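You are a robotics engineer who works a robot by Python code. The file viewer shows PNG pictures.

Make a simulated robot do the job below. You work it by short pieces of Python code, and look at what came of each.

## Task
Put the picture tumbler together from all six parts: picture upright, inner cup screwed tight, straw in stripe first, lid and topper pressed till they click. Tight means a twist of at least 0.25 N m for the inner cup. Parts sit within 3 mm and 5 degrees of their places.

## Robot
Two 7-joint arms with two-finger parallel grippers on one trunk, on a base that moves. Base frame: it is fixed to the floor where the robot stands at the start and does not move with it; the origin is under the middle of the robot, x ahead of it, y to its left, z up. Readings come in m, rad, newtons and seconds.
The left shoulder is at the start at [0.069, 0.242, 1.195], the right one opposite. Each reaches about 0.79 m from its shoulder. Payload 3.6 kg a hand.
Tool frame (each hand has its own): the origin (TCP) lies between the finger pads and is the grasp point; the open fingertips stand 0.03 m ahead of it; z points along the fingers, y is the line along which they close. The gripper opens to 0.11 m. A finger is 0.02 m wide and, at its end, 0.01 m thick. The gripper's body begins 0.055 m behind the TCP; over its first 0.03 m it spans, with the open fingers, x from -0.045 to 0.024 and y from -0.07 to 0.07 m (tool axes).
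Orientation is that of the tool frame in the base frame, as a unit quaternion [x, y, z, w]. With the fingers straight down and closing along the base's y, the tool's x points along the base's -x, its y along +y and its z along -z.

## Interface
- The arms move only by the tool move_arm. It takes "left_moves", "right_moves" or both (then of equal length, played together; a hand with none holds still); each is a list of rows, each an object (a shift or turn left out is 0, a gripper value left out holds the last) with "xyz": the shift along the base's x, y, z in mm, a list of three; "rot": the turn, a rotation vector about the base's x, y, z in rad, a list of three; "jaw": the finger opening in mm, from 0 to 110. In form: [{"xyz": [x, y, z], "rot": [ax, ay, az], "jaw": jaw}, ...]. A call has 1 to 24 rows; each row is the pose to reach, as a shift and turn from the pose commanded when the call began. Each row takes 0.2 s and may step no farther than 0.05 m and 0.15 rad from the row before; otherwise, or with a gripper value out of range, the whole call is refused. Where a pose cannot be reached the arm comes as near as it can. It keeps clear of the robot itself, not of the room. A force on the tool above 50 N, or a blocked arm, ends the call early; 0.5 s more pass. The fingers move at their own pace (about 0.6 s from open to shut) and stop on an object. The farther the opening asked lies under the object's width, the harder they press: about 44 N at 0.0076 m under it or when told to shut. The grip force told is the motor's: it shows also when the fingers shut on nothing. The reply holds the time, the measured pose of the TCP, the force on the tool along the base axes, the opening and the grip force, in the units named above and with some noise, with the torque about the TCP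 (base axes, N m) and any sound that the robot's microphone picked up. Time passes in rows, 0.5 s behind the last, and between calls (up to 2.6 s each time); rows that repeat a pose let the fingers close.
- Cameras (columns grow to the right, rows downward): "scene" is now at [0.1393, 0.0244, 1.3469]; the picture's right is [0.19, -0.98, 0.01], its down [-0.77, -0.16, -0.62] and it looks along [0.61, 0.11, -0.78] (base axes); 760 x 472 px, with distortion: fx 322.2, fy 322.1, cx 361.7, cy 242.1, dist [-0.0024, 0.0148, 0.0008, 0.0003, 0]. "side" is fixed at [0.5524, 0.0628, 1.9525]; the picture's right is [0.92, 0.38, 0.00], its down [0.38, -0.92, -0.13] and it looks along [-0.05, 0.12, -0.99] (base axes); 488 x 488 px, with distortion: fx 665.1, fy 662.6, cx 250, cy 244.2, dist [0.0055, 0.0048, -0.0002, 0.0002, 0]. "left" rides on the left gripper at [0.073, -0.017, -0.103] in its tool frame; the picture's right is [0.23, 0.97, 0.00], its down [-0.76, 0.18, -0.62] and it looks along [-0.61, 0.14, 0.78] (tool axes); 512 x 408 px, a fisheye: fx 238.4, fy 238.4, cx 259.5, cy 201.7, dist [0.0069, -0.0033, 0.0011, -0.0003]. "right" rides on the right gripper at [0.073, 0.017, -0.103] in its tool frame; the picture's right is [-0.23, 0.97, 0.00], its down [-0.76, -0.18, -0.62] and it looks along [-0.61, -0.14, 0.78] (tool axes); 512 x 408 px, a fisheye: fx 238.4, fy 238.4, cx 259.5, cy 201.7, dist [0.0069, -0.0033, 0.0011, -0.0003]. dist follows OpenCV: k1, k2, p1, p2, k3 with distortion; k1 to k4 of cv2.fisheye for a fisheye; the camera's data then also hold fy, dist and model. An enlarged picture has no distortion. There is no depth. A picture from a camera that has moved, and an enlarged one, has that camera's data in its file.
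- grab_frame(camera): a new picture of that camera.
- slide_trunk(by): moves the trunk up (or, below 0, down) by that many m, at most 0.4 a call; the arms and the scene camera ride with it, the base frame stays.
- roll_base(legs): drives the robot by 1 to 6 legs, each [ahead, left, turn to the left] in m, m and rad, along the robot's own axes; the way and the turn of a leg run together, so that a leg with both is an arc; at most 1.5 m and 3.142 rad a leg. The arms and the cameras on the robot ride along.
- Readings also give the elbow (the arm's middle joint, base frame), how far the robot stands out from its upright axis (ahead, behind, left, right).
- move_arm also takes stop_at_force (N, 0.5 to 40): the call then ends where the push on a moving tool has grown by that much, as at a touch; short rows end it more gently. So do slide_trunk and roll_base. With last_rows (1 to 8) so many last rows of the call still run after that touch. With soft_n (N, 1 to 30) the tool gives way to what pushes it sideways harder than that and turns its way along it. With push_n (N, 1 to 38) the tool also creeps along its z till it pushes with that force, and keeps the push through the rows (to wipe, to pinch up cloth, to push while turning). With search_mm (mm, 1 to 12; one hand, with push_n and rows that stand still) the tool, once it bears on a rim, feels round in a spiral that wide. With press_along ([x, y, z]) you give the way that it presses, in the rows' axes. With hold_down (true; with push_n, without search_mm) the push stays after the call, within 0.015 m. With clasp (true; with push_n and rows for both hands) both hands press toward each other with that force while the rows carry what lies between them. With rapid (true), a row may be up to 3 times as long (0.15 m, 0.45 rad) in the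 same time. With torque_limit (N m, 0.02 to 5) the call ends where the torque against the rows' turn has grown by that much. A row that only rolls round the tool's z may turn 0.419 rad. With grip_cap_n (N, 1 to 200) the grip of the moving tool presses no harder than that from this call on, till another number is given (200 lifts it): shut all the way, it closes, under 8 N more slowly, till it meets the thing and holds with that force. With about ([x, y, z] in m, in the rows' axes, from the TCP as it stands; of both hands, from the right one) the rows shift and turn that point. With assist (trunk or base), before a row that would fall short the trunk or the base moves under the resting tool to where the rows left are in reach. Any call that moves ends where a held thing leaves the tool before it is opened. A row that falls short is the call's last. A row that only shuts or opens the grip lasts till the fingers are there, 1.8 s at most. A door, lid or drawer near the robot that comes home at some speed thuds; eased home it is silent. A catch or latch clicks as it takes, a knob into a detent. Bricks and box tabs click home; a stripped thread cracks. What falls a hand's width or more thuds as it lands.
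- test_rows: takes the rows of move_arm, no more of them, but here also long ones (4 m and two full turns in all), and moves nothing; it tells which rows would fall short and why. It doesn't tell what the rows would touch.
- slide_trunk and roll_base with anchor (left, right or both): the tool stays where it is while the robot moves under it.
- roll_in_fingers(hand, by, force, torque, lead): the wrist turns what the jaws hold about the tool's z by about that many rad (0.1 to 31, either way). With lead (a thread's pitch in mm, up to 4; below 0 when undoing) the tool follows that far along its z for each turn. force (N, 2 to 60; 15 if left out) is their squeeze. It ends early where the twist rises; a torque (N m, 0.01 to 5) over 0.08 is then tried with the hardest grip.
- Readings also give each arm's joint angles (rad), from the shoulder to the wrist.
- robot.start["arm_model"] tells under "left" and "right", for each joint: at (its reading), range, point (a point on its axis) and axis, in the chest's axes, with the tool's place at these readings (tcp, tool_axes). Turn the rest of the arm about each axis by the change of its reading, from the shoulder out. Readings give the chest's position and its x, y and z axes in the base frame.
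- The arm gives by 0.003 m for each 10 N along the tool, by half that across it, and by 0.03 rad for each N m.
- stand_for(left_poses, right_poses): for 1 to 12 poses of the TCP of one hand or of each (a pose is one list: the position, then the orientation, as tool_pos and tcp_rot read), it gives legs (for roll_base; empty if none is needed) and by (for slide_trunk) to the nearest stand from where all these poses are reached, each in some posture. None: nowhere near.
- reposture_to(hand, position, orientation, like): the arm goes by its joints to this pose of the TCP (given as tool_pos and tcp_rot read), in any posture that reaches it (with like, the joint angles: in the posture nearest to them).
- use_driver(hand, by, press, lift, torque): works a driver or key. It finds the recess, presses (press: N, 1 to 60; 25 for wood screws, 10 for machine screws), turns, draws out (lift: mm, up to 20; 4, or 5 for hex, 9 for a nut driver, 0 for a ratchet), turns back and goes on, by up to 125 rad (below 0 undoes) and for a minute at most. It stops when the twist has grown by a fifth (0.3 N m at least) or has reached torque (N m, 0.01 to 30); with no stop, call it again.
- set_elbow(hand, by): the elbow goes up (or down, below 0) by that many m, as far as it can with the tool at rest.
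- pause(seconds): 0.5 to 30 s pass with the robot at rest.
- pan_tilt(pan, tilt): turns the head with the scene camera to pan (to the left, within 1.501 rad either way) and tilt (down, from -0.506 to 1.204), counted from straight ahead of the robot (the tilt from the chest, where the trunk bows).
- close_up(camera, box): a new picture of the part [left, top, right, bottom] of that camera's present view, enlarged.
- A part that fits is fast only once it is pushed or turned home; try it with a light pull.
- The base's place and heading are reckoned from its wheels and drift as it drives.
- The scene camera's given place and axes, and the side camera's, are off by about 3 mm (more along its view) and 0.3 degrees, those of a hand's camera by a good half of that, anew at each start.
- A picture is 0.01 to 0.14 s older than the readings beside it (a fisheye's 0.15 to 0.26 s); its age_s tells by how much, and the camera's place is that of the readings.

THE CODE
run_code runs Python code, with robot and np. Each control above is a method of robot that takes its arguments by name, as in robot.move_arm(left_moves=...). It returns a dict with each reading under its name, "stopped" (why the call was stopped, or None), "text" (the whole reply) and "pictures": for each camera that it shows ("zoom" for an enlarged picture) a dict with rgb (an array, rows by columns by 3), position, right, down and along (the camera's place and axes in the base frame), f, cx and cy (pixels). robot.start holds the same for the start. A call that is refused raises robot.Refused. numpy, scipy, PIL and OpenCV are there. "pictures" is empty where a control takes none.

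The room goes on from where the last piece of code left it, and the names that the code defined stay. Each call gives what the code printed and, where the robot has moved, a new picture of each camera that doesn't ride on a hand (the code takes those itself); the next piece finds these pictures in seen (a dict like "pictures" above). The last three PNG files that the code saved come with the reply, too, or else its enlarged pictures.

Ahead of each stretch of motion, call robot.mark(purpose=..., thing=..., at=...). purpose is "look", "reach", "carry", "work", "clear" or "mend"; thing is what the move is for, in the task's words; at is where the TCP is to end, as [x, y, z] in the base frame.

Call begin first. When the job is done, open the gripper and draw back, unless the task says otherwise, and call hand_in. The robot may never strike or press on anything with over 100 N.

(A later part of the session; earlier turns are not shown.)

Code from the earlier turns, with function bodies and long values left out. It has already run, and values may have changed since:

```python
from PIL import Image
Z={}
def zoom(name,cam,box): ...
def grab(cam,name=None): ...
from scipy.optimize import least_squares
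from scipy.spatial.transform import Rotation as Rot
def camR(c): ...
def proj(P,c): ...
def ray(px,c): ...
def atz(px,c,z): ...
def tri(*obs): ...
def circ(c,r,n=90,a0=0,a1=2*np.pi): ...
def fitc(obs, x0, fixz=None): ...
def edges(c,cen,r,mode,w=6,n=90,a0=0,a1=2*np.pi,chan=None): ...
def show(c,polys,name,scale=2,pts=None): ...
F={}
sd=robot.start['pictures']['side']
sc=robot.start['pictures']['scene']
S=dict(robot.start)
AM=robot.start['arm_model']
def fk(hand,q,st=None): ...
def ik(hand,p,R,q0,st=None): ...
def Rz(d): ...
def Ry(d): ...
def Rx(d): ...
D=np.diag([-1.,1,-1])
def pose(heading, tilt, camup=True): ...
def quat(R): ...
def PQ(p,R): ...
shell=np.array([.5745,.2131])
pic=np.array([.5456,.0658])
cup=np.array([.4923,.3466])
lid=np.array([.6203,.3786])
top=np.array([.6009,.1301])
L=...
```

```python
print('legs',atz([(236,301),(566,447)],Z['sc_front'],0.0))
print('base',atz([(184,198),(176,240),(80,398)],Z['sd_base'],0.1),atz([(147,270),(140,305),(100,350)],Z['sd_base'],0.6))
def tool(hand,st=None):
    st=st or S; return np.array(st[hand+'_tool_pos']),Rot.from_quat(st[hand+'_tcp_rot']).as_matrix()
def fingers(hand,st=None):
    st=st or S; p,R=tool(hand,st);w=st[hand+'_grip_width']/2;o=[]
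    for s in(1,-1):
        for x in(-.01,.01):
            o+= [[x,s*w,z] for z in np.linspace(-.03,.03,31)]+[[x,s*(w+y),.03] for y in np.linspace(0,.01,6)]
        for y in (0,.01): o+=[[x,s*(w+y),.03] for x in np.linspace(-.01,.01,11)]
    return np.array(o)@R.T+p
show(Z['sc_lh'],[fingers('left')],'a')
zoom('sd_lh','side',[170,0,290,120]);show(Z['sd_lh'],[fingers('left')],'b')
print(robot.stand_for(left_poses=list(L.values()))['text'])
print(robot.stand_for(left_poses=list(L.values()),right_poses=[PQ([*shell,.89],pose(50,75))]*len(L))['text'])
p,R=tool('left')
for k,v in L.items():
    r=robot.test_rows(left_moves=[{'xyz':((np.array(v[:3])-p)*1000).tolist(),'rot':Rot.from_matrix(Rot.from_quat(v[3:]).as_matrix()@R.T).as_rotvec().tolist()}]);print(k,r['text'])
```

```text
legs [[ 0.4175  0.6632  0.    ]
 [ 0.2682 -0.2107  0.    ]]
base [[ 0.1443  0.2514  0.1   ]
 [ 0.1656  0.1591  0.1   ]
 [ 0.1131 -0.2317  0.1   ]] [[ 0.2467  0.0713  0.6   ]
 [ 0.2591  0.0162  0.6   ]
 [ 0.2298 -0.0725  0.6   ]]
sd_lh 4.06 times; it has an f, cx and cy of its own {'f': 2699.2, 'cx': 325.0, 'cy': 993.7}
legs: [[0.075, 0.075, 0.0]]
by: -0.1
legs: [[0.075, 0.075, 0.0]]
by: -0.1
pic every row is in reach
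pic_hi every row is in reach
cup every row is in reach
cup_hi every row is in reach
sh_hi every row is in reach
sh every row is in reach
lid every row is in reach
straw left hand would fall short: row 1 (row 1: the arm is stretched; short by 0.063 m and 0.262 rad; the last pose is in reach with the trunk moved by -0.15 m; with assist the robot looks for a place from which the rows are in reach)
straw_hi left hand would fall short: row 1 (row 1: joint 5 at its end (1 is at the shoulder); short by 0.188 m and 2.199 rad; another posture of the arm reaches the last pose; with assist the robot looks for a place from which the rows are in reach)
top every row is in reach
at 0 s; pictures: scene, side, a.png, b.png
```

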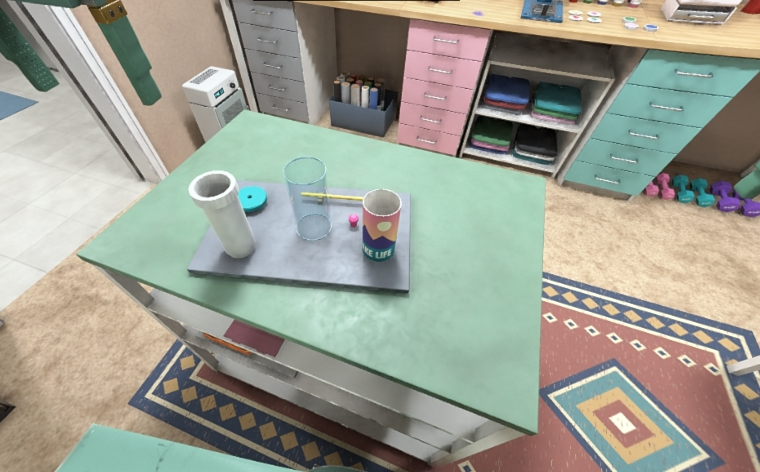

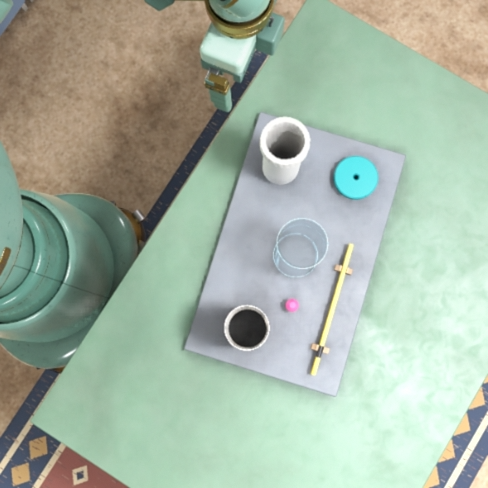

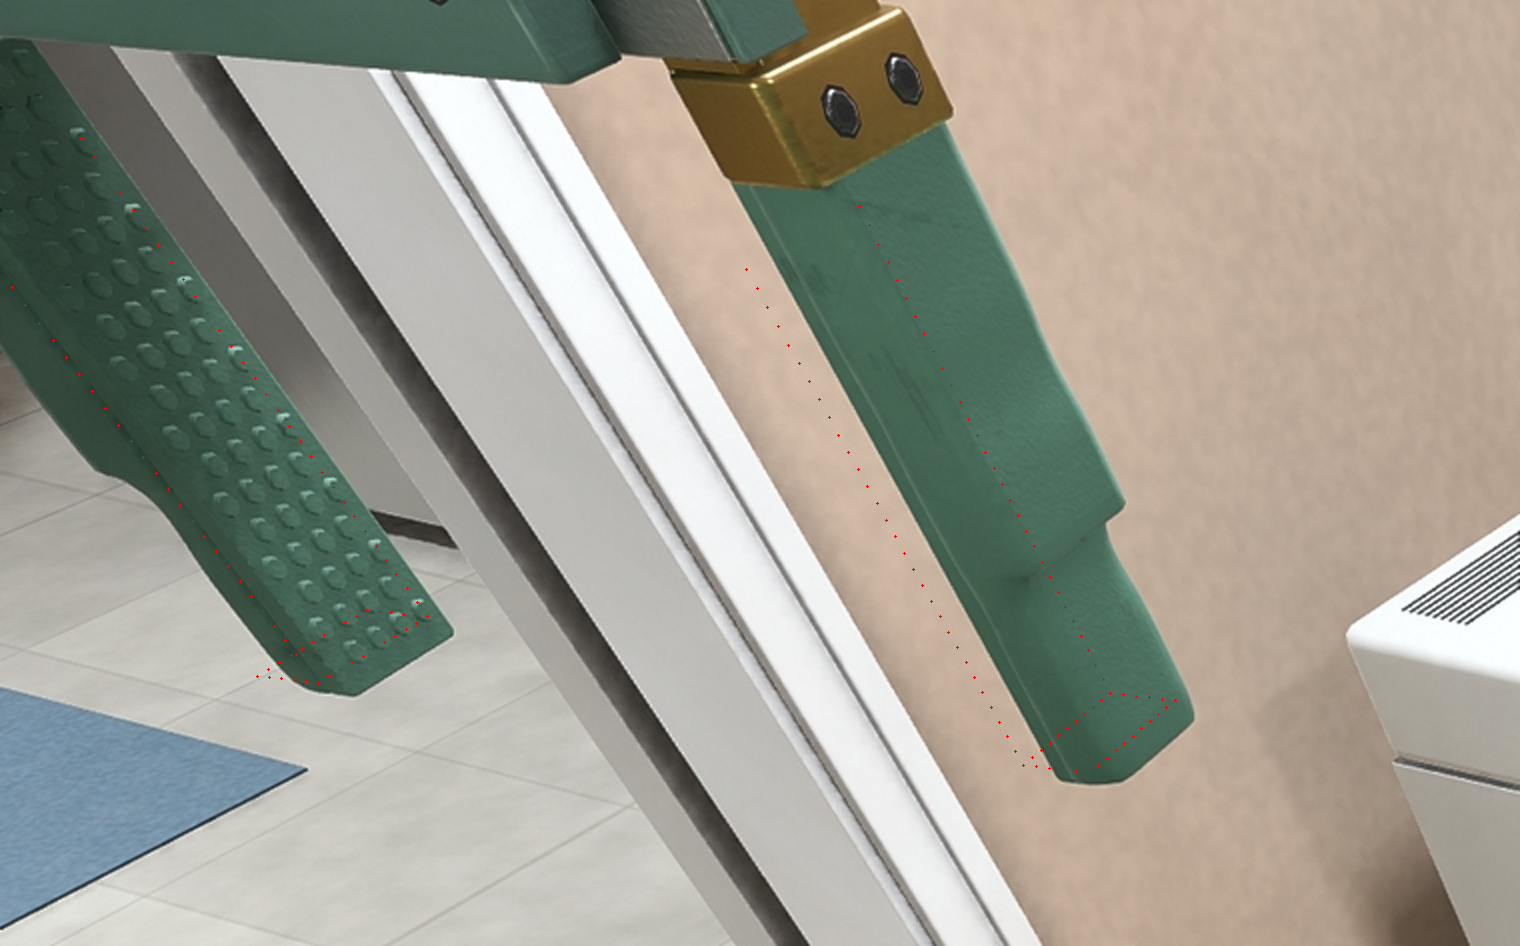

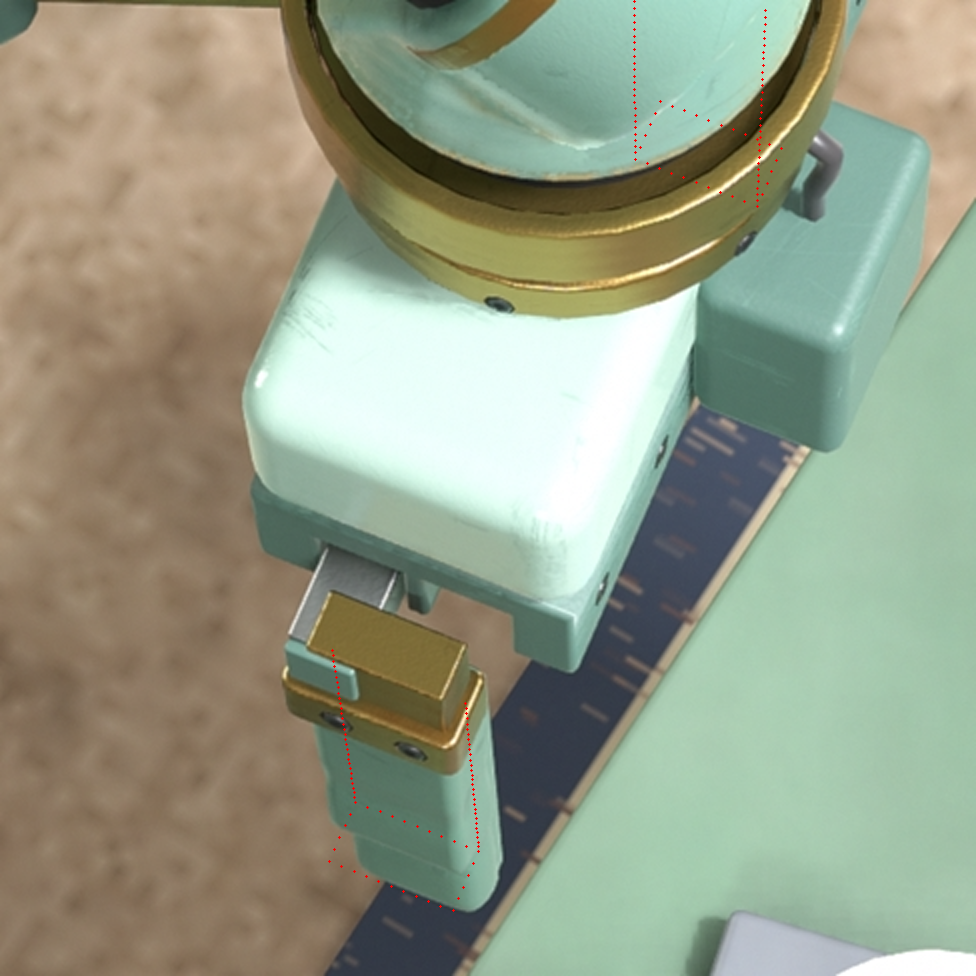

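```python
import re,time
def row(hand,p1,R1,jaw=None,frm=None):
    p,R=frm or tool(hand)
    d={'xyz':((np.array(p1)-p)*1000).tolist(),'rot':Rot.from_matrix(R1@R.T).as_rotvec().tolist()}
    if jaw is not None:d['jaw']=float(jaw)
    return d
def test(hand,poses):
    return robot.test_rows(**{hand+'_moves':[row(hand,*a) for a in poses]})['text']
t0=time.time()
for z in(.75,.85,1.0):
    for x in(.60,.64,.68,.72,.76):
        t=test('left',[([x,.30,z],D)]);m=re.search(r'trunk moved by (\S+)',t);print(z,x,'ok' if 'every' in t else (m.group(1) if m else t[30:]))
print(time.time()-t0)
for hd in(35,45,55):
  for tl in (60,75):
    print(hd,tl,test('right',[([.48,.05,.95],pose(hd,tl,False)),([*shell,.90],pose(hd,tl,False))]))
```

```text
0.75 0.6 ok
0.75 0.64 -0.15
0.75 0.68 -0.2
0.75 0.72 -0.25
0.75 0.76 -0.25
0.85 0.6 ok
0.85 0.64 ok
0.85 0.68 -0.15
0.85 0.72 -0.15
0.85 0.76 -0.25
1.0 0.6 ok
1.0 0.64 ok
1.0 0.68 -0.05
1.0 0.72 w 1 (row 1: the arm is stretched; short by 0.069 m and 0.0 rad; no clear posture reaches the last pose from here; it does with the base 0.1 m ahead and 0.0 to the left; with assist the robot looks for a place from which the rows are in reach)
1.0 0.76 -0.15;
3.412611484527588
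35 60 right hand would fall short: row 1, 2 (row 1: joint 5, 7 at its end (1 is at the shoulder); short by 0.292 m and 0.698 rad; another posture of the arm reaches the last pose; with assist the robot looks for a place from which the rows are in reach)
35 75 right hand would fall short: row 1, 2 (row 1: joint 5, 7 at its end (1 is at the shoulder); short by 0.309 m and 0.89 rad; another posture of the arm reaches the last pose; with assist the robot looks for a place from which the rows are in reach)
45 60 right hand would fall short: row 1, 2 (row 1: joint 5, 7 at its end (1 is at the shoulder); short by 0.243 m and 0.628 rad; another posture of the arm reaches the last pose; with assist the robot looks for a place from which the rows are in reach)
45 75 right hand would fall short: row 1, 2 (row 1: joint 5, 7 at its end (1 is at the shoulder); short by 0.266 m and 0.803 rad; another posture of the arm reaches the last pose; with assist the robot looks for a place from which the rows are in reach)
55 60 right hand would fall short: row 1 (row 1: joint 5, 7 at its end (1 is at the shoulder); short by 0.063 m and 0.175 rad; another posture of the arm reaches the last pose; with assist the robot looks for a place from which the rows are in reach)
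55 75 every row is in reach
at 0 s; pictures: scene, side
```

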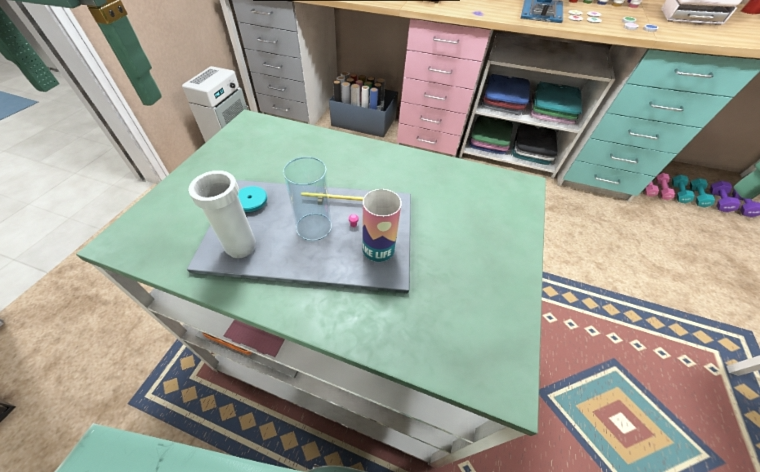

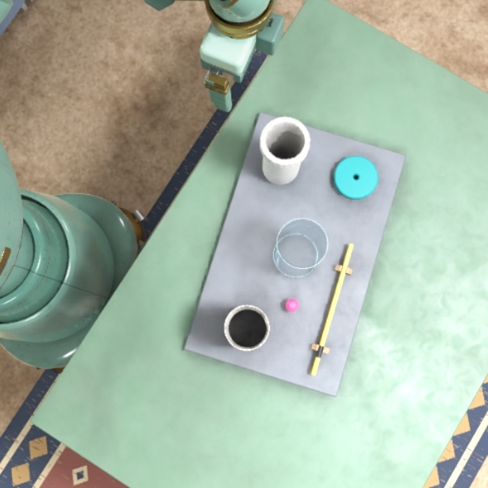

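```python
def trunk(by):
    th=np.radians(7.57+80*(-by));R=Ry(np.degrees(th))
    return {'chest position':[.31*np.sin(th),.0089,1.1995+by],'chest axes':(R@Rx(-.41)).T.tolist()}
def sols(hand,p,R,st,n=14,sgn=None):
    rg=np.array(AM[hand]['range']);out=[];rs=np.random.RandomState(0)
    for q3 in np.linspace(-2.2,-0.4,7):
      for q5 in(-1.5,1.5):
        for q7 in(-1.5,1.5):
          q0=np.array([1.8,.6,q3,1.2,q5,sgn*1.5,q7])
          def res(q):
            a,B,_=fk(hand,q,st); return np.r_[(a-p)*10,Rot.from_matrix(B@R.T).as_rotvec(),(q[2]-q3)*.1]
          s=least_squares(res,q0,method='lm',max_nfev=200)
          q=(s.x+np.pi)%(2*np.pi)-np.pi
          if np.linalg.norm(s.fun)<.003 and q[5]*sgn>0 and q[3]>0 and -.6<q[1]<1.57:
              out.append(q);print('   ',q.round(2),'margin %.2f'%np.min(np.minimum(q-rg[:,0],rg[:,1]-q)),'elbow',fk(hand,q,st)[2][3].round(2));break
        else: continue
        break
    return out
st=trunk(-.12)
sa=np.array([.6556,.2669,.8264]);sb=np.array([.6767,.0366,.8264]);ax=(sa-sb)/np.linalg.norm(sa-sb);print(np.degrees(np.arctan2(-ax[1],-ax[0])),np.linalg.norm(sa-sb))
for nm,h,p,R,sg in [('sh_hi','left',[*shell,1.17],D,-1),('pic','left',[*pic,.965],D,-1),('sh','left',[*shell,1.0],D,-1),('lid','left',[*lid,.848],D,-1),
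   ('straw camup','left',[.656,.262,.842],pose(-85,45,True),-1),('straw camdown','left',[.656,.262,.842],pose(-85,45,False),-1),
   ('ins camdown','left',[.565,.225,1.24],pose(-30,45,False),-1),('ins camup','left',[.565,.225,1.24],pose(0,45,True),-1),
   ('hold','right',[*shell,.9],pose(55,75,False),1)]:
    print(nm);sols(h,np.array(p),R,st,sgn=sg)
```

```text
-84.76519668494714 0.23126456710875537
sh_hi
    [ 2.74  0.38 -2.2   1.1   3.13 -2.19  1.3 ] margin -0.27 elbow [0.32 0.34 1.29]
    [ 2.6   0.45 -1.9   1.1   3.05 -2.39  1.54] margin -0.19 elbow [0.34 0.35 1.26]
    [ 2.45  0.47 -1.6   1.1   3.07 -2.68  1.83] margin -0.21 elbow [0.36 0.36 1.23]
pic
    [ 2.51  0.21 -2.2   1.54  2.66 -1.43  1.4 ] margin 0.20 elbow [0.38 0.28 1.24]
    [ 2.31  0.31 -1.9   1.54  2.5  -1.69  1.64] margin 0.36 elbow [0.4  0.31 1.19]
    [ 2.09  0.35 -1.6   1.54  2.42 -1.98  1.85] margin 0.44 elbow [0.41 0.32 1.13]
    [ 1.87  0.33 -1.3   1.54  2.42 -2.33  2.08] margin 0.44 elbow [0.42 0.32 1.08]
sh
    [ 2.53  0.56 -2.2   1.53  2.64 -1.66  1.24] margin 0.23 elbow [0.35 0.39 1.23]
    [ 2.35  0.64 -1.9   1.53  2.55 -1.89  1.43] margin 0.31 elbow [0.36 0.41 1.18]
    [ 2.15  0.67 -1.6   1.53  2.52 -2.13  1.61] margin 0.35 elbow [0.37 0.41 1.14]
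    [ 1.95  0.65 -1.3   1.53  2.54 -2.42  1.82] margin 0.32 elbow [0.38 0.41 1.1 ]
    [ 1.76  0.58 -1.    1.53  2.78 -2.91  2.23] margin -0.05 elbow [0.39 0.39 1.06]
lid
    [ 2.16  0.78 -2.2   1.24  2.34 -1.48  0.77] margin 0.37 elbow [0.35 0.44 1.12]
    [ 2.    0.84 -1.9   1.24  2.22 -1.64  0.87] margin 0.64 elbow [0.35 0.46 1.09]
    [ 1.83  0.86 -1.6   1.24  2.13 -1.81  0.95] margin 0.73 elbow [0.34 0.46 1.06]
    [ 1.65  0.84 -1.3   1.24  2.05 -1.98  1.02] margin 0.81 elbow [0.34 0.46 1.03]
    [ 1.49  0.79 -1.    1.24  1.98 -2.17  1.1 ] margin 0.69 elbow [0.34 0.45 1.  ]
    [ 1.35  0.7  -0.7   1.24  1.92 -2.4   1.18] margin 0.46 elbow [0.34 0.43 0.97]
    [ 1.25  0.57 -0.4   1.24  1.88 -2.7   1.3 ] margin 0.16 elbow [0.35 0.4  0.93]
straw camup
    [ 1.98  0.68 -2.2   0.98 -3.07 -1.29  1.81] margin -0.21 elbow [0.38 0.42 1.08]
    [ 1.85  0.73 -1.9   0.98  2.97 -1.35  1.95] margin -0.11 elbow [0.37 0.43 1.06]
    [ 1.71  0.75 -1.6   0.98  2.76 -1.44  2.08] margin 0.10 elbow [0.36 0.43 1.03]
    [ 1.57  0.73 -1.3   0.98  2.58 -1.55  2.19] margin 0.28 elbow [0.36 0.43 1.  ]
    [ 1.44  0.69 -1.    0.98  2.42 -1.69  2.3 ] margin 0.45 elbow [0.36 0.42 0.98]
    [ 1.33  0.61 -0.7   0.98  2.26 -1.86  2.41] margin 0.60 elbow [0.36 0.41 0.95]
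    [ 1.25  0.5  -0.4   0.98  2.11 -2.06  2.51] margin 0.49 elbow [0.36 0.38 0.93]
straw camdown
    [ 1.98  0.68 -2.2   0.98 -3.07 -1.29 -1.33] margin -0.21 elbow [0.38 0.42 1.08]
    [ 1.85  0.73 -1.9   0.98  2.97 -1.35 -1.19] margin -0.11 elbow [0.37 0.43 1.06]
    [ 1.71  0.75 -1.6   0.98  2.76 -1.44 -1.06] margin 0.10 elbow [0.36 0.43 1.03]
    [ 1.57  0.73 -1.3   0.98  2.58 -1.55 -0.95] margin 0.28 elbow [0.36 0.43 1.  ]
    [ 1.44  0.69 -1.    0.98  2.42 -1.69 -0.84] margin 0.45 elbow [0.36 0.42 0.98]
    [ 1.33  0.61 -0.7   0.98  2.26 -1.86 -0.73] margin 0.60 elbow [0.36 0.41 0.95]
    [ 1.25  0.5  -0.4   0.98  2.11 -2.06 -0.63] margin 0.75 elbow [0.36 0.38 0.93]
ins camdown
    [ 3.05  0.8  -2.2   1.64  2.54 -1.24  0.53] margin -0.08 elbow [0.22 0.45 1.28]
    [ 2.85  0.87 -1.9   1.64  2.42 -1.42  0.68] margin 0.12 elbow [0.25 0.46 1.25]
    [ 2.64  0.89 -1.6   1.64  2.34 -1.59  0.8 ] margin 0.33 elbow [0.28 0.47 1.22]
    [ 2.43  0.88 -1.3   1.64  2.29 -1.78  0.91] margin 0.54 elbow [0.3  0.46 1.19]
    [ 2.22  0.82 -1.    1.64  2.26 -2.    1.04] margin 0.60 elbow [0.33 0.45 1.17]
    [ 2.04  0.7  -0.7   1.64  2.28 -2.29  1.21] margin 0.57 elbow [0.36 0.43 1.14]
    [ 1.91  0.51 -0.4   1.64  2.46 -2.8   1.55] margin 0.06 elbow [0.39 0.39 1.11]
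ins camup
    [ 3.09  0.67 -2.2   1.72  2.27 -1.41 -1.86] margin -0.12 elbow [0.22 0.42 1.31]
    [ 2.88  0.75 -1.9   1.72  2.2  -1.64 -1.72] margin 0.08 elbow [0.26 0.43 1.28]
    [ 2.67  0.78 -1.6   1.72  2.17 -1.87 -1.6 ] margin 0.30 elbow [0.29 0.44 1.24]
    [ 2.45  0.76 -1.3   1.72  2.16 -2.12 -1.48] margin 0.52 elbow [0.32 0.44 1.21]
    [ 2.24  0.69 -1.    1.72  2.21 -2.43 -1.32] margin 0.43 elbow [0.35 0.42 1.18]
    [ 2.05  0.55 -0.7   1.72  2.62 -3.12 -0.8 ] margin -0.26 elbow [0.38 0.39 1.14]
hold
    [ 2.06 -0.15 -2.2   1.49  2.73  0.69 -0.99] margin 0.13 elbow [ 0.42 -0.17  1.11]
    [ 1.82 -0.02 -1.9   1.49  2.91  0.63 -1.52] margin -0.04 elbow [ 0.43 -0.21  1.04]
    [ 1.57  0.03 -1.6   1.49  3.08  0.64 -2.06] margin -0.22 elbow [ 0.42 -0.22  0.98]
    [ 1.32 -0.   -1.3   1.49 -3.07  0.69 -2.57] margin -0.21 elbow [ 0.39 -0.21  0.91]
    [ 1.07 -0.11 -1.    1.49 -3.02  0.79 -3.07] margin -0.16 elbow [ 0.34 -0.18  0.86]
    [ 0.84 -0.31 -0.7   1.49 -3.05  0.92  2.73] margin -0.18 elbow [ 0.29 -0.13  0.83]
    [ 0.65 -0.59 -0.4   1.49  3.14  1.05  2.24] margin -0.28 elbow [ 0.23 -0.06  0.84]
at 0 s; pictures: none, as the robot has not moved
```

```python
def holdpose(hd,tl,up,z=.895,back=.018):
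    R=pose(hd,tl,up);return np.array([*shell,z])-R[:,2]*back,R
for hd,tl in((50,75),(65,75),(80,75)):
  for sg in(1,-1):
    print(hd,tl,sg);sols('right',*holdpose(hd,tl,False),S,sgn=sg)
for up in(False,True):
 for hd in(50,60,70,80):
  for tl in (70,80):
    p,R=holdpose(hd,tl,up)
    print(up,hd,tl,test('right',[(p-R[:,2]*.12,R),(p,R)])[:120])
```

```text
50 75 1
    [ 1.49 -0.18 -2.2   1.1   2.45  0.63 -0.93] margin 0.22 elbow [ 0.36 -0.16  1.11]
    [ 1.33 -0.09 -1.9   1.1   2.5   0.51 -1.27] margin 0.31 elbow [ 0.35 -0.18  1.07]
    [ 1.15 -0.06 -1.6   1.1   2.64  0.4  -1.7 ] margin 0.22 elbow [ 0.33 -0.19  1.03]
    [ 0.97 -0.08 -1.3   1.1   2.93  0.34 -2.29] margin -0.07 elbow [ 0.3  -0.19  0.99]
    [ 0.8  -0.16 -1.    1.1  -3.01  0.35 -2.97] margin -0.15 elbow [ 0.27 -0.17  0.96]
    [ 0.65 -0.29 -0.7   1.1  -2.8   0.44  2.7 ] margin 0.06 elbow [ 0.23 -0.14  0.95]
    [ 0.54 -0.45 -0.4   1.1  -2.75  0.56  2.21] margin -0.05 elbow [ 0.2  -0.09  0.95]
50 75 -1
    [ 1.49 -0.18 -2.2   1.1  -0.37 -0.63  2.54] margin 0.22 elbow [ 0.36 -0.16  1.11]
    [ 1.33 -0.09 -1.9   1.1  -0.39 -0.51  2.13] margin 0.31 elbow [ 0.35 -0.18  1.07]
    [ 1.15 -0.06 -1.6   1.1  -0.29 -0.4   1.65] margin 0.34 elbow [ 0.33 -0.19  1.03]
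    [ 0.97 -0.08 -1.3   1.1  -0.04 -0.34  1.03] margin 0.32 elbow [ 0.3  -0.19  0.99]
    [ 0.8  -0.16 -1.    1.1   0.31 -0.35  0.35] margin 0.24 elbow [ 0.27 -0.17  0.96]
    [ 0.65 -0.29 -0.7   1.1   0.56 -0.44 -0.22] margin 0.12 elbow [ 0.23 -0.14  0.95]
    [ 0.54 -0.45 -0.4   1.1   0.68 -0.56 -0.64] margin -0.05 elbow [ 0.2  -0.09  0.95]
65 75 1
    [ 1.48 -0.15 -2.2   0.96  1.61  0.41 -0.09] margin 0.25 elbow [ 0.36 -0.17  1.11]
    [ 1.34 -0.08 -1.9   0.96  1.34  0.21 -0.03] margin 0.33 elbow [ 0.35 -0.19  1.08]
    [ 1.19 -0.05 -1.6   0.96 -0.    0.07  1.09] margin 0.35 elbow [ 0.34 -0.2   1.04]
    [ 1.04 -0.07 -1.3   0.96 -1.44  0.21  2.16] margin 0.33 elbow [ 0.32 -0.19  1.01]
    [ 0.9  -0.13 -1.    0.96 -1.81  0.4   2.13] margin 0.27 elbow [ 0.29 -0.18  0.99]
    [ 0.78 -0.24 -0.7   0.96 -2.09  0.6   1.98] margin 0.17 elbow [ 0.26 -0.15  0.97]
    [ 0.69 -0.37 -0.4   0.96 -2.34  0.78  1.79] margin 0.03 elbow [ 0.24 -0.12  0.97]
65 75 -1
    [ 1.48 -0.15 -2.2   0.96 -1.32 -0.41 -3.02] margin -0.02 elbow [ 0.36 -0.17  1.11]
    [ 1.34 -0.08 -1.9   0.96 -1.69 -0.21 -3.06] margin -0.06 elbow [ 0.35 -0.19  1.08]
    [ 1.19 -0.05 -1.6   0.96 -3.11 -0.07 -2.01] margin -0.25 elbow [ 0.34 -0.2   1.04]
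    [ 1.04 -0.07 -1.3   0.96  1.8  -0.21 -0.87] margin 0.33 elbow [ 0.32 -0.19  1.01]
    [ 0.9  -0.13 -1.    0.96  1.53 -0.4  -0.81] margin 0.27 elbow [ 0.29 -0.18  0.99]
    [ 0.78 -0.24 -0.7   0.96  1.36 -0.6  -0.86] margin 0.17 elbow [ 0.26 -0.15  0.97]
    [ 0.69 -0.37 -0.4   0.96  1.21 -0.78 -0.95] margin 0.03 elbow [ 0.24 -0.12  0.97]
80 75 1
    [ 1.41 -0.22 -2.2   0.59  0.5   0.69  0.79] margin 0.18 elbow [ 0.35 -0.15  1.09]
    [ 1.33 -0.18 -1.9   0.59  0.06  0.64  0.97] margin 0.22 elbow [ 0.34 -0.16  1.07]
    [ 1.24 -0.17 -1.6   0.59 -0.41  0.64  1.16] margin 0.24 elbow [ 0.34 -0.16  1.06]
    [ 1.14 -0.18 -1.3   0.59 -0.87  0.7   1.3 ] margin 0.22 elbow [ 0.33 -0.16  1.04]
    [ 1.06 -0.21 -1.    0.59 -1.3   0.79  1.38] margin 0.19 elbow [ 0.32 -0.15  1.03]
    [ 0.99 -0.27 -0.7   0.59 -1.68  0.9   1.39] margin 0.13 elbow [ 0.3  -0.14  1.02]
    [ 0.94 -0.35 -0.4   0.59 -2.02  1.02  1.36] margin 0.05 elbow [ 0.29 -0.12  1.01]
80 75 -1
    [ 1.41 -0.22 -2.2   0.59 -2.28 -0.69 -1.99] margin 0.18 elbow [ 0.35 -0.15  1.09]
    [ 1.33 -0.18 -1.9   0.59 -2.75 -0.64 -1.84] margin 0.12 elbow [ 0.34 -0.16  1.07]
    [ 1.24 -0.17 -1.6   0.59  3.06 -0.64 -1.66] margin -0.20 elbow [ 0.34 -0.16  1.06]
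    [ 1.14 -0.18 -1.3   0.59  2.63 -0.7  -1.48] margin 0.23 elbow [ 0.33 -0.16  1.04]
    [ 1.06 -0.21 -1.    0.59  2.25 -0.79 -1.35] margin 0.19 elbow [ 0.32 -0.15  1.03]
    [ 0.99 -0.27 -0.7   0.59  1.94 -0.9  -1.27] margin 0.13 elbow [ 0.3  -0.14  1.02]
    [ 0.94 -0.35 -0.4   0.59  1.66 -1.02 -1.24] margin 0.05 elbow [ 0.29 -0.12  1.01]
False 50 70 right hand would fall short: row 1, 2 (row 1: joint 5, 7 at its end (1 is at the shoulder); short by 0.302 m and 0.785 r
False 50 80 right hand would fall short: row 1, 2 (row 1: joint 5, 7 at its end (1 is at the shoulder); short by 0.316 m and 0.908 r
False 60 70 every row is in reach
False 60 80 every row is in reach
False 70 70 every row is in reach
False 70 80 every row is in reach
False 80 70 every row is in reach
False 80 80 every row is in reach
True 50 70 right hand would fall short: row 1, 2 (row 1: joint 5, 6, 7 at its end (1 is at the shoulder); short by 0.433 m and 1.90
True 50 80 right hand would fall short: row 1, 2 (row 1: joint 5, 6, 7 at its end (1 is at the shoulder); short by 0.428 m and 1.90
True 60 70 right hand would fall short: row 1, 2 (row 1: joint 5, 6, 7 at its end (1 is at the shoulder); short by 0.413 m and 1.74
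True 60 80 right hand would fall short: row 1, 2 (row 1: joint 5, 6, 7 at its end (1 is at the shoulder); short by 0.406 m and 1.74
True 70 70 right hand would fall short: row 1, 2 (row 1: joint 5, 6, 7 at its end (1 is at the shoulder); short by 0.393 m and 1.58
True 70 80 right hand would fall short: row 1, 2 (row 1: joint 5, 6, 7 at its end (1 is at the shoulder); short by 0.383 m and 1.58
True 80 70 right hand would fall short: row 1, 2 (row 1: joint 5, 6, 7 at its end (1 is at the shoulder); short by 0.374 m and 1.43
True 80 80 right hand would fall short: row 1, 2 (row 1: joint 5, 6, 7 at its end (1 is at the shoulder); short by 0.362 m and 1.43
at 0 s; pictures: scene, side
```

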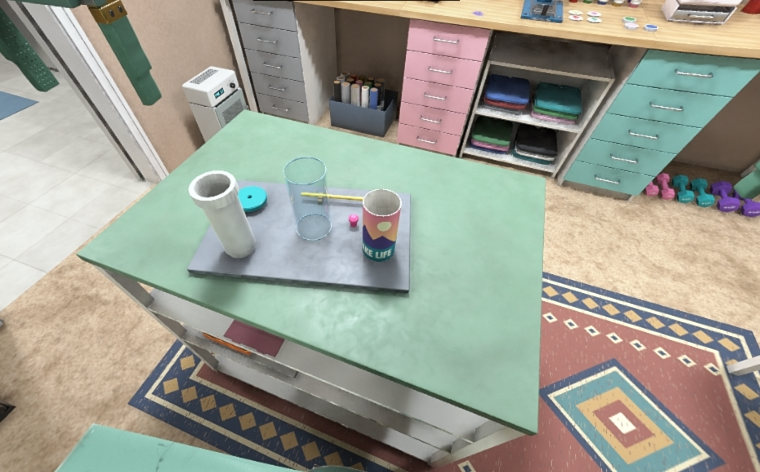

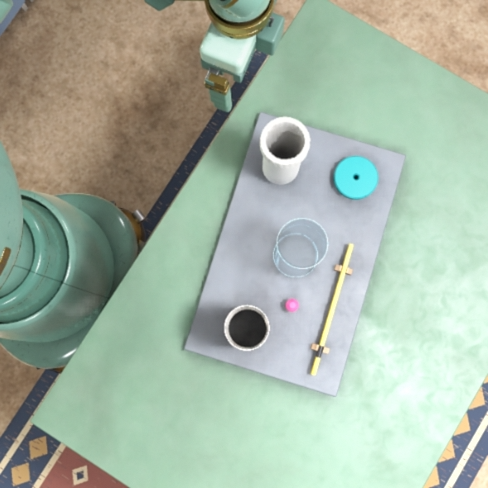

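```python
from scipy.spatial.transform import Slerp
from math import comb
CMD={h:(tool(h)[0].copy(),D.copy()) for h in('left','right')}
JAW={'left':110.,'right':110.}
def bez(ctrl,n=400):
    c=np.array(ctrl,float);t=np.linspace(0,1,n)[:,None];k=len(c)-1
    return sum(comb(k,i)*t**i*(1-t)**(k-i)*c[i] for i in range(k+1))
def ease(n,a=.25):
    t=np.linspace(0,1,1001);v=np.minimum(1,np.minimum(t,1-t)/a+.08);s=np.cumsum(v);s=(s-s[0])/(s[-1]-s[0])
    return np.interp(np.arange(1,n+1)/n,t,s)
def path(hand,ctrl,R1=None,jaw=None,n=None,step=.042,rstep=.13,rspan=(0,1),jspan=(0,1),frm=None,Rs=None):
    p0,R0=frm or CMD[hand];R1=R0 if R1 is None else R1
    P=bez([p0]+list(ctrl));s=np.r_[0,np.cumsum(np.linalg.norm(np.diff(P,axis=0),axis=1))];Ln=s[-1];s=s/Ln if Ln>1e-9 else np.linspace(0,1,len(P))
    if Rs is None: sl=Slerp([0,1],Rot.from_matrix([R0,R1]));Rs=lambda u:sl(u).as_matrix()
    for m in ([n] if n else range(1,200)):
        u=ease(m);pp=np.c_[[np.interp(u,s,P[:,i]) for i in range(3)]].T
        RR=[Rs(x) for x in np.clip((u-rspan[0])/(rspan[1]-rspan[0]),0,1)]
        dp=np.linalg.norm(np.diff(np.r_[[p0],pp],axis=0),axis=1).max()
        dr=max(Rot.from_matrix(b@a.T).magnitude() for a,b in zip([R0]+RR,RR))
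        if dp<=step and dr<=rstep:break
    jj=[None]*m if jaw is None else JAW[hand]+(jaw-JAW[hand])*np.clip((u-jspan[0])/(jspan[1]-jspan[0]),0,1)
    return [(a,b,c) for a,b,c in zip(pp,RR,jj)]
def rows(hand,P):return [row(hand,*a,frm=CMD[hand]) for a in P]
def brief(r):
    print('t',r.get('time_s'),'stopped:',r['stopped'])
    for l in r['text'].split('\n'):
        if not re.match(r'(time_s|stands out|head pan|robot x|chest axes|\w+_elbow|trunk travel)',l):print('  ',l)
def go(left=None,right=None,dry=False,quiet=False,**kw):
    PP={h:P for h,P in(('left',left),('right',right)) if P}
    n=max(len(P) for P in PP.values())
    PP={h:P+[P[-1]]*(n-len(P)) for h,P in PP.items()}
    if dry:
        idx=np.unique(np.linspace(0,n-1,min(n,24)).round().astype(int))
        t=robot.test_rows(**{h+'_moves':rows(h,[P[i] for i in idx]) for h,P in PP.items()})['text'];print(n,'rows:',t);return 'every row' in t
    for i in range(0,n,24):
        r=robot.move_arm(**{h+'_moves':rows(h,P[i:i+24]) for h,P in PP.items()},**kw)
        S.update({k:v for k,v in r.items() if k!='pictures'})
        for h,P in PP.items():
            e=P[i:i+24][-1]
            CMD[h]=(np.array(e[0],float),e[1]) if not(r['stopped'] or 'push_n' in kw or 'soft_n' in kw) else tool(h)
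            if e[2] is not None:JAW[h]=float(e[2])
        if r['stopped']:break
    if not quiet or r['stopped']:brief(r)
    return r
P=path('left',[[.47,.20,1.17],[pic[0]-.003,pic[1],1.14],[pic[0]-.003,pic[1],.995]],D,jaw=90)
if go(left=P,dry=True):
    robot.mark(purpose='reach',thing='picture sleeve',at=[*pic,.965])
    r=go(left=P)
    print(CMD['left'][0])
    zoom('sc1','scene',[300,130,460,230]);grab('left','l1');zoom('l1z','left',[170,70,350,214])
    Image.fromarray(Z['sc1']['rgb']).save('a.png');Image.fromarray(Z['l1z']['rgb']).save('b.png')
```

```text
13 rows: every row is in reach
t 3.7 stopped: None
   left_tool_pos: [0.5429, 0.0659, 0.9927]
   left_tcp_rot: [-0.001, 1.0, -0.001, 0.0]
   left_ft_force: [-0.2, -0.7, -0.9]
   left_moment: [0.0, 0.01, 0.03]
   left_grip_width: 0.0921
   left_grip_force: 0.0
   left_joint angles: [1.836, 0.225, -1.831, 1.281, 2.267, -1.669, 1.525]
   right_tool_pos: [0.4934, -0.4091, 1.1236]
   right_tcp_rot: [0.0, 1.0, -0.001, 0.002]
   right_ft_force: [1.0, -0.2, 0.3]
   right_moment: [0.01, 0.04, 0.01]
   right_grip_width: 0.11
   right_grip_force: 0.0
   right_joint angles: [1.953, 1.093, -1.557, 1.497, -2.293, 2.278, 2.737]
   left joints allow a turn about the tool's z of: [5.061, -1.92]
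   chest position: [0.041, 0.0091, 1.1995]
[0.5426 0.0658 0.995 ]
sc1 4.72 times; it has an f, cx and cy of its own {'f': 1520.2, 'cx': 293.7, 'cy': 529.4}
l1z 2.42 times; it has an f, cx and cy of its own {'f': 575.8, 'cx': 254.3, 'cy': 427.8}
at 4 s; pictures: scene, side, l1.png, a.png, b.png
```

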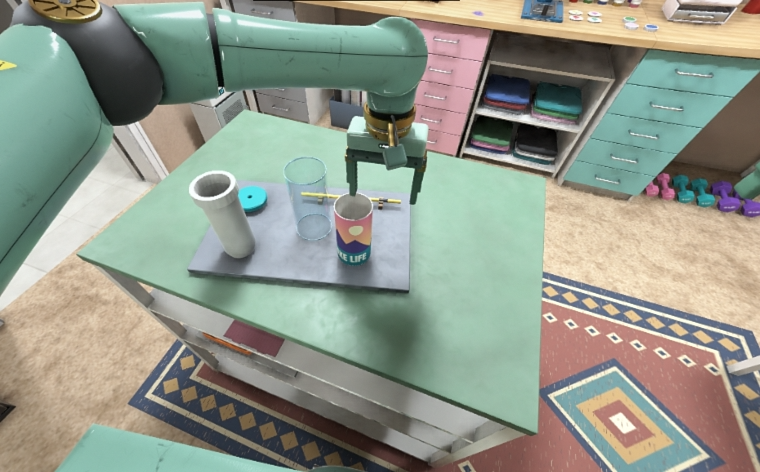

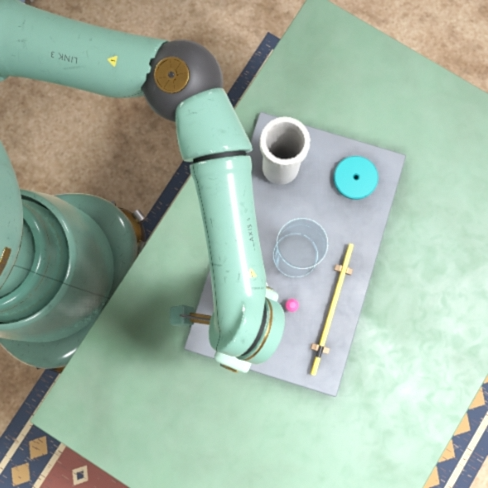

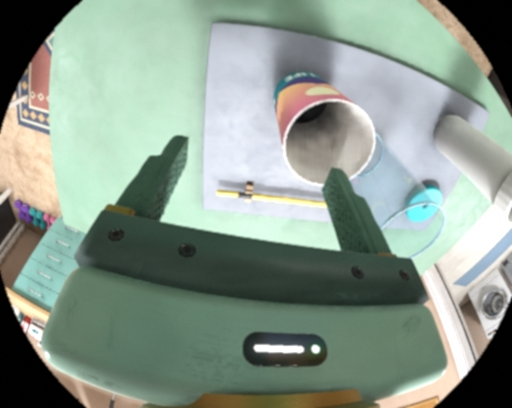

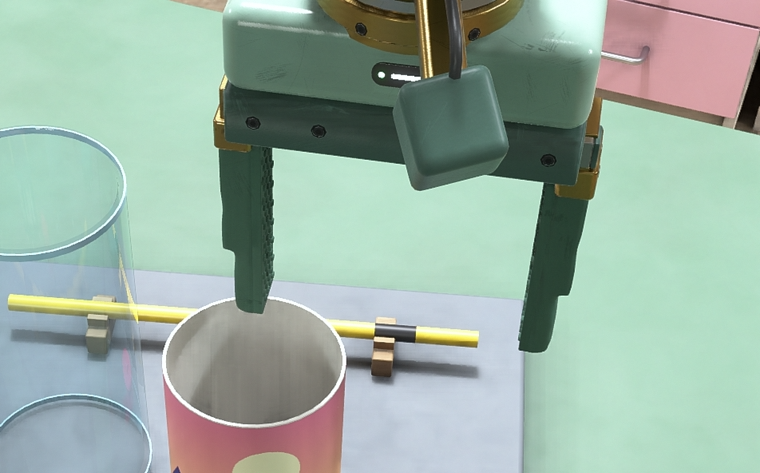

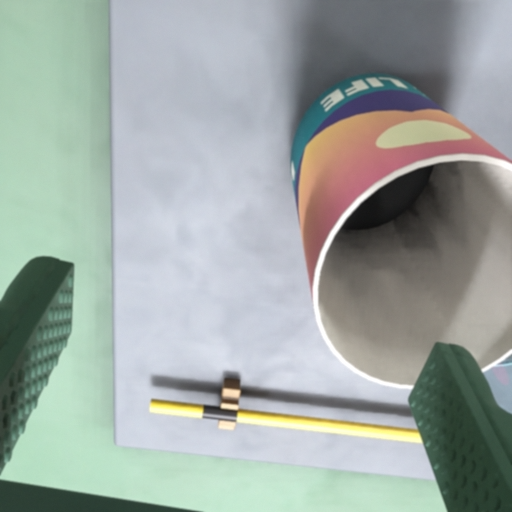

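```python
zoom('sc2','scene',[270,150,440,270])
zoom('l2z','left',[260,70,400,200])
zoom('sd2','side',[245,110,400,380])
c=Z['sc1']
print(fitc([(np.array([(163,360),(347,362),(256,427),(200,309),(300,303)],float),c)],[.54,.11,.9468,.034],fixz=.9468))
```

```text
sc2 3.93 times; it has an f, cx and cy of its own {'f': 1267.4, 'cx': 406.4, 'cy': 362.7}
l2z 2.84 times; it has an f, cx and cy of its own {'f': 676.3, 'cx': -1.7, 'cy': 498.8}
sd2 1.80 times; it has an f, cx and cy of its own {'f': 1197.8, 'cx': 113.4, 'cy': 242.4}
(array([0.5259, 0.1122, 0.9468, 0.0338]), np.float64(0.105593236620269))
at 4 s; pictures: 104_zoom.png, 105_zoom.png, 106_zoom.png
```

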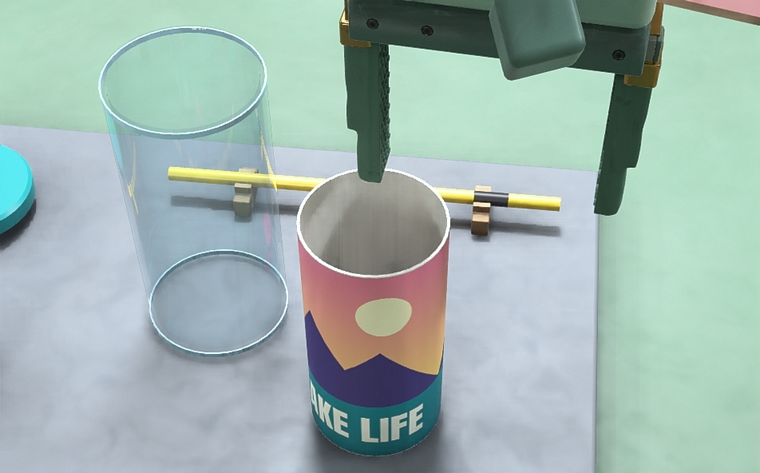

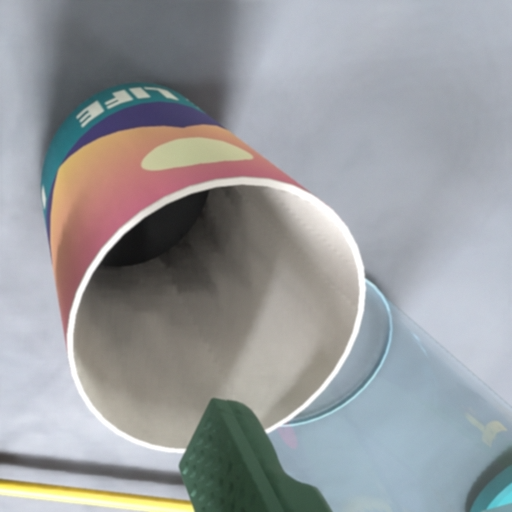

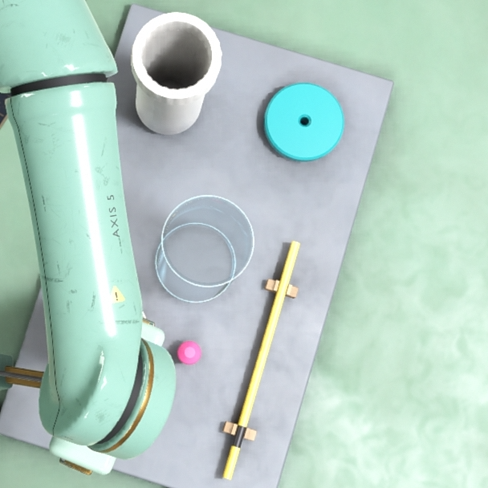

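```python
def refit(c,x0,mode,fixz=None,fixr=None,ws=(12,5,3),**k):
    x=np.array(x0,float)
    for w in ws:
        e=edges(c,x[:3],x[3],mode,w=w,**k)
        def res(v):
            P=atz(e,c,v[2] if fixz is None else fixz);return (np.hypot(P[:,0]-v[0],P[:,1]-v[1])-(v[3] if fixr is None else fixr))*1000
        s=least_squares(res,x,loss='soft_l1',f_scale=.2);s=least_squares(res,s.x,loss='cauchy',f_scale=.15);x=s.x
        if fixz:x[2]=fixz
        if fixr:x[3]=fixr
    return x,round(float(np.median(abs(s.fun))),3)
print('shell sc',refit(Z['sc2'],F['shell_top'],'ridge',fixz=.9706),'sd',refit(Z['sd2'],F['shell_top'],'ridge',fixz=.9706,ws=(3,2)))
print('cup',refit(Z['sd2'],F['cup_in'],'up',fixz=.9821,ws=(3,2)),atz([(305,120.5)],Z['sd2'],.8296),atz([(189,352)],Z['sd2'],.8383),atz([(295.5,242)],Z['sd2'],.8264))
print('pic sc',refit(Z['sc2'],[.5259,.1122,.9468,.0338],'down',fixz=.9468,ws=(3,2)))
pts=np.array([(66,338),(236,177),(367,288),(150,449),(312,405),(120,231)],float)
for z in(.942,.9468,.952):print(fitc([(pts,Z['l2z'])],[.526,.112,z,.034],fixz=z))
x=fitc([(pts,Z['l2z'])],[.526,.112,z,.034],fixz=.9468)[0]
print('pic hand',refit(Z['l2z'],x,'down',fixr=.0338,ws=(3,2)))
show(Z['sc1'],[fingers('left')],'a');show(Z['l1z'],[fingers('left')],'b')
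p,R=tool('left');print((Z['l2z']['position']-p)@R, Z['sc2']['position'])
```

```text
shell sc (array([0.5747, 0.2125, 0.9706, 0.038 ]), 0.051) sd (array([0.574 , 0.214 , 0.9706, 0.0379]), 0.005)
cup (array([0.4918, 0.3474, 0.9821, 0.0289]), 0.17) [[0.6204 0.379  0.8296]] [[0.6001 0.1309 0.8383]] [[0.655  0.2666 0.8264]]
pic sc (array([0.5258, 0.1129, 0.9468, 0.034 ]), 0.06)
(array([0.5291, 0.1172, 0.942 , 0.0362]), np.float64(0.18508991980471287))
(array([0.5273, 0.1151, 0.9468, 0.0351]), np.float64(0.1794154892151708))
(array([0.5253, 0.1128, 0.952 , 0.0339]), np.float64(0.17326952677808258))
pic hand (array([0.5254, 0.1127, 0.9513, 0.0338]), 0.037)
[ 0.0723 -0.0169 -0.1062] [0.1394 0.0247 1.3468]
at 4 s; pictures: a.png, b.png
```

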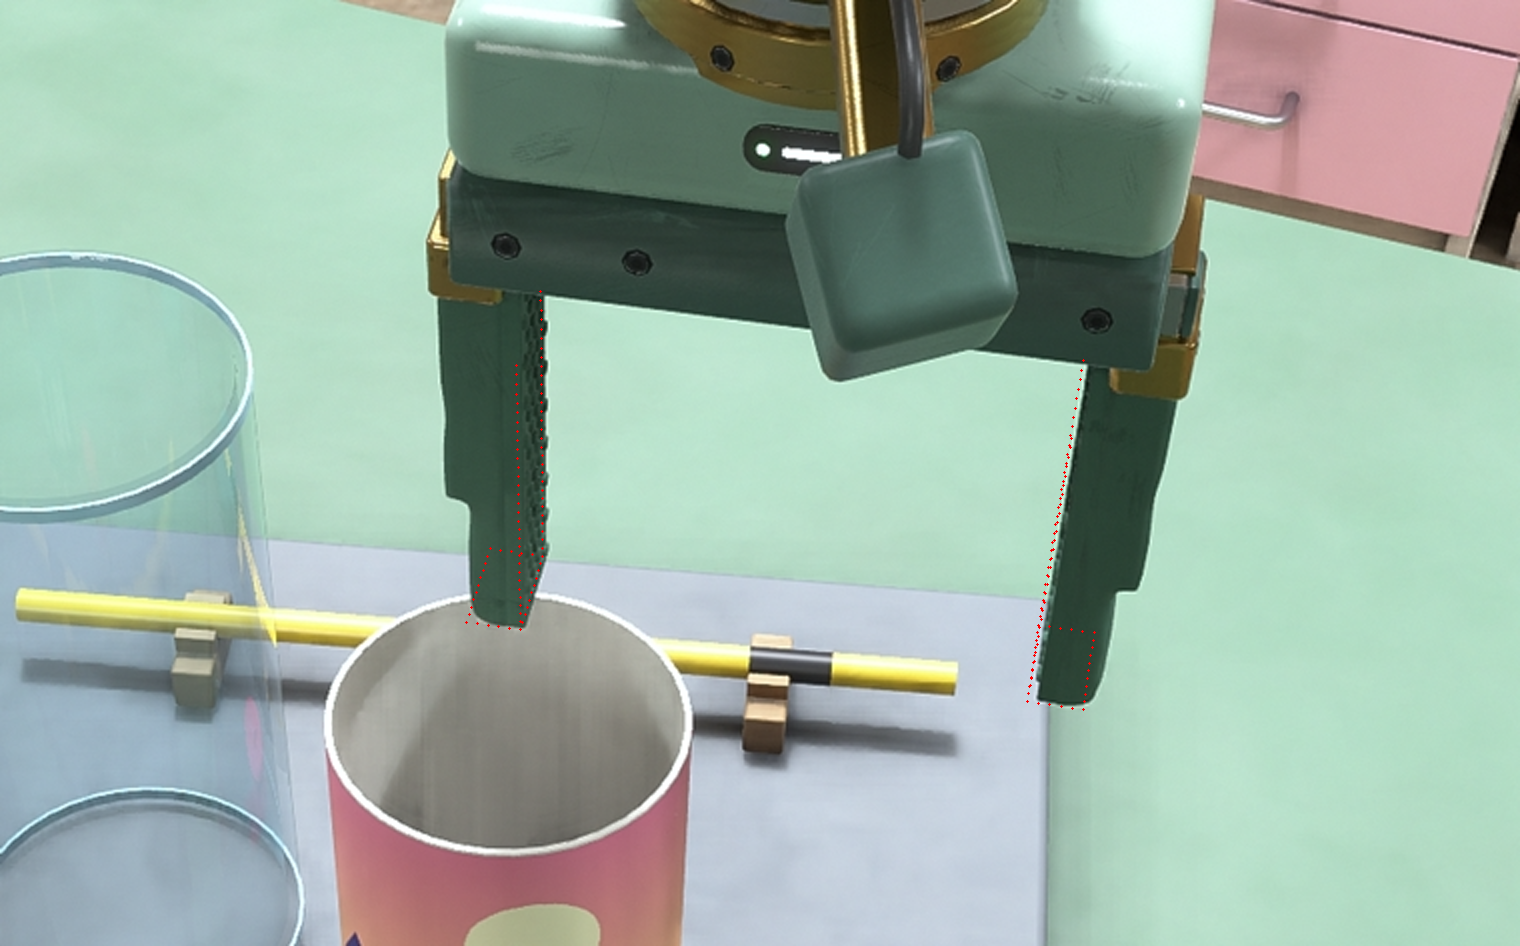

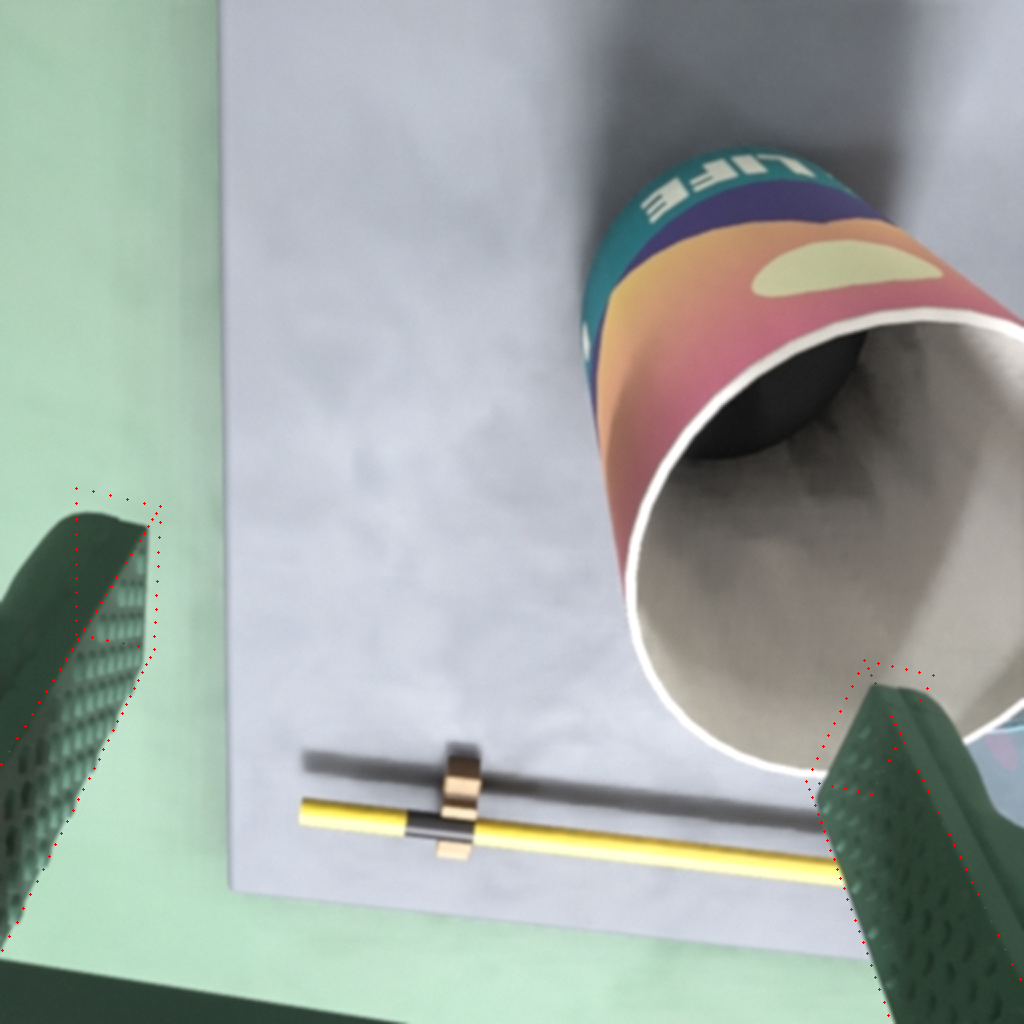

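```python
print(robot.grab_frame(camera='left').keys())
pic=np.array([.5255,.1135])
P=path('left',[[*pic,1.003],[*pic,1.003],[*pic,.968]],n=8)
if go(left=P,dry=True):
    robot.mark(purpose='reach',thing='picture sleeve',at=[*pic,.968])
    r=go(left=P)
    zoom('sc1','scene',[280,165,440,270]);zoom('l1z','left',[170,70,350,230])
```

```text
dict_keys(['stopped', 'text', 'taken', 'pictures'])
8 rows: every row is in reach
t 5.7 stopped: None
   left_tool_pos: [0.528, 0.1127, 0.9648]
   left_tcp_rot: [-0.001, 1.0, -0.001, 0.0]
   left_ft_force: [0.4, -0.3, -0.2]
   left_moment: [0.0, 0.01, 0.02]
   left_grip_width: 0.0921
   left_grip_force: 0.0
   left_joint angles: [1.803, 0.382, -1.852, 1.452, 2.169, -1.606, 1.522]
   right_tool_pos: [0.4933, -0.4091, 1.1237]
   right_tcp_rot: [0.0, 1.0, -0.001, 0.002]
   right_ft_force: [0.4, 0.7, 0.1]
   right_moment: [0.03, 0.01, -0.03]
   right_grip_width: 0.11
   right_grip_force: 0.0
   right_joint angles: [1.953, 1.093, -1.557, 1.497, -2.293, 2.278, 2.735]
   left joints allow a turn about the tool's z of: [5.061, -1.92]
   chest position: [0.041, 0.0091, 1.1995]
sc1 4.50 times; it has an f, cx and cy of its own {'f': 1449.4, 'cx': 387.6, 'cy': 347.0}
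l1z 2.42 times; it has an f, cx and cy of its own {'f': 575.8, 'cx': 254.3, 'cy': 407.4}
at 6 s; pictures: scene, side, 110_zoom.png, 111_zoom.png
```

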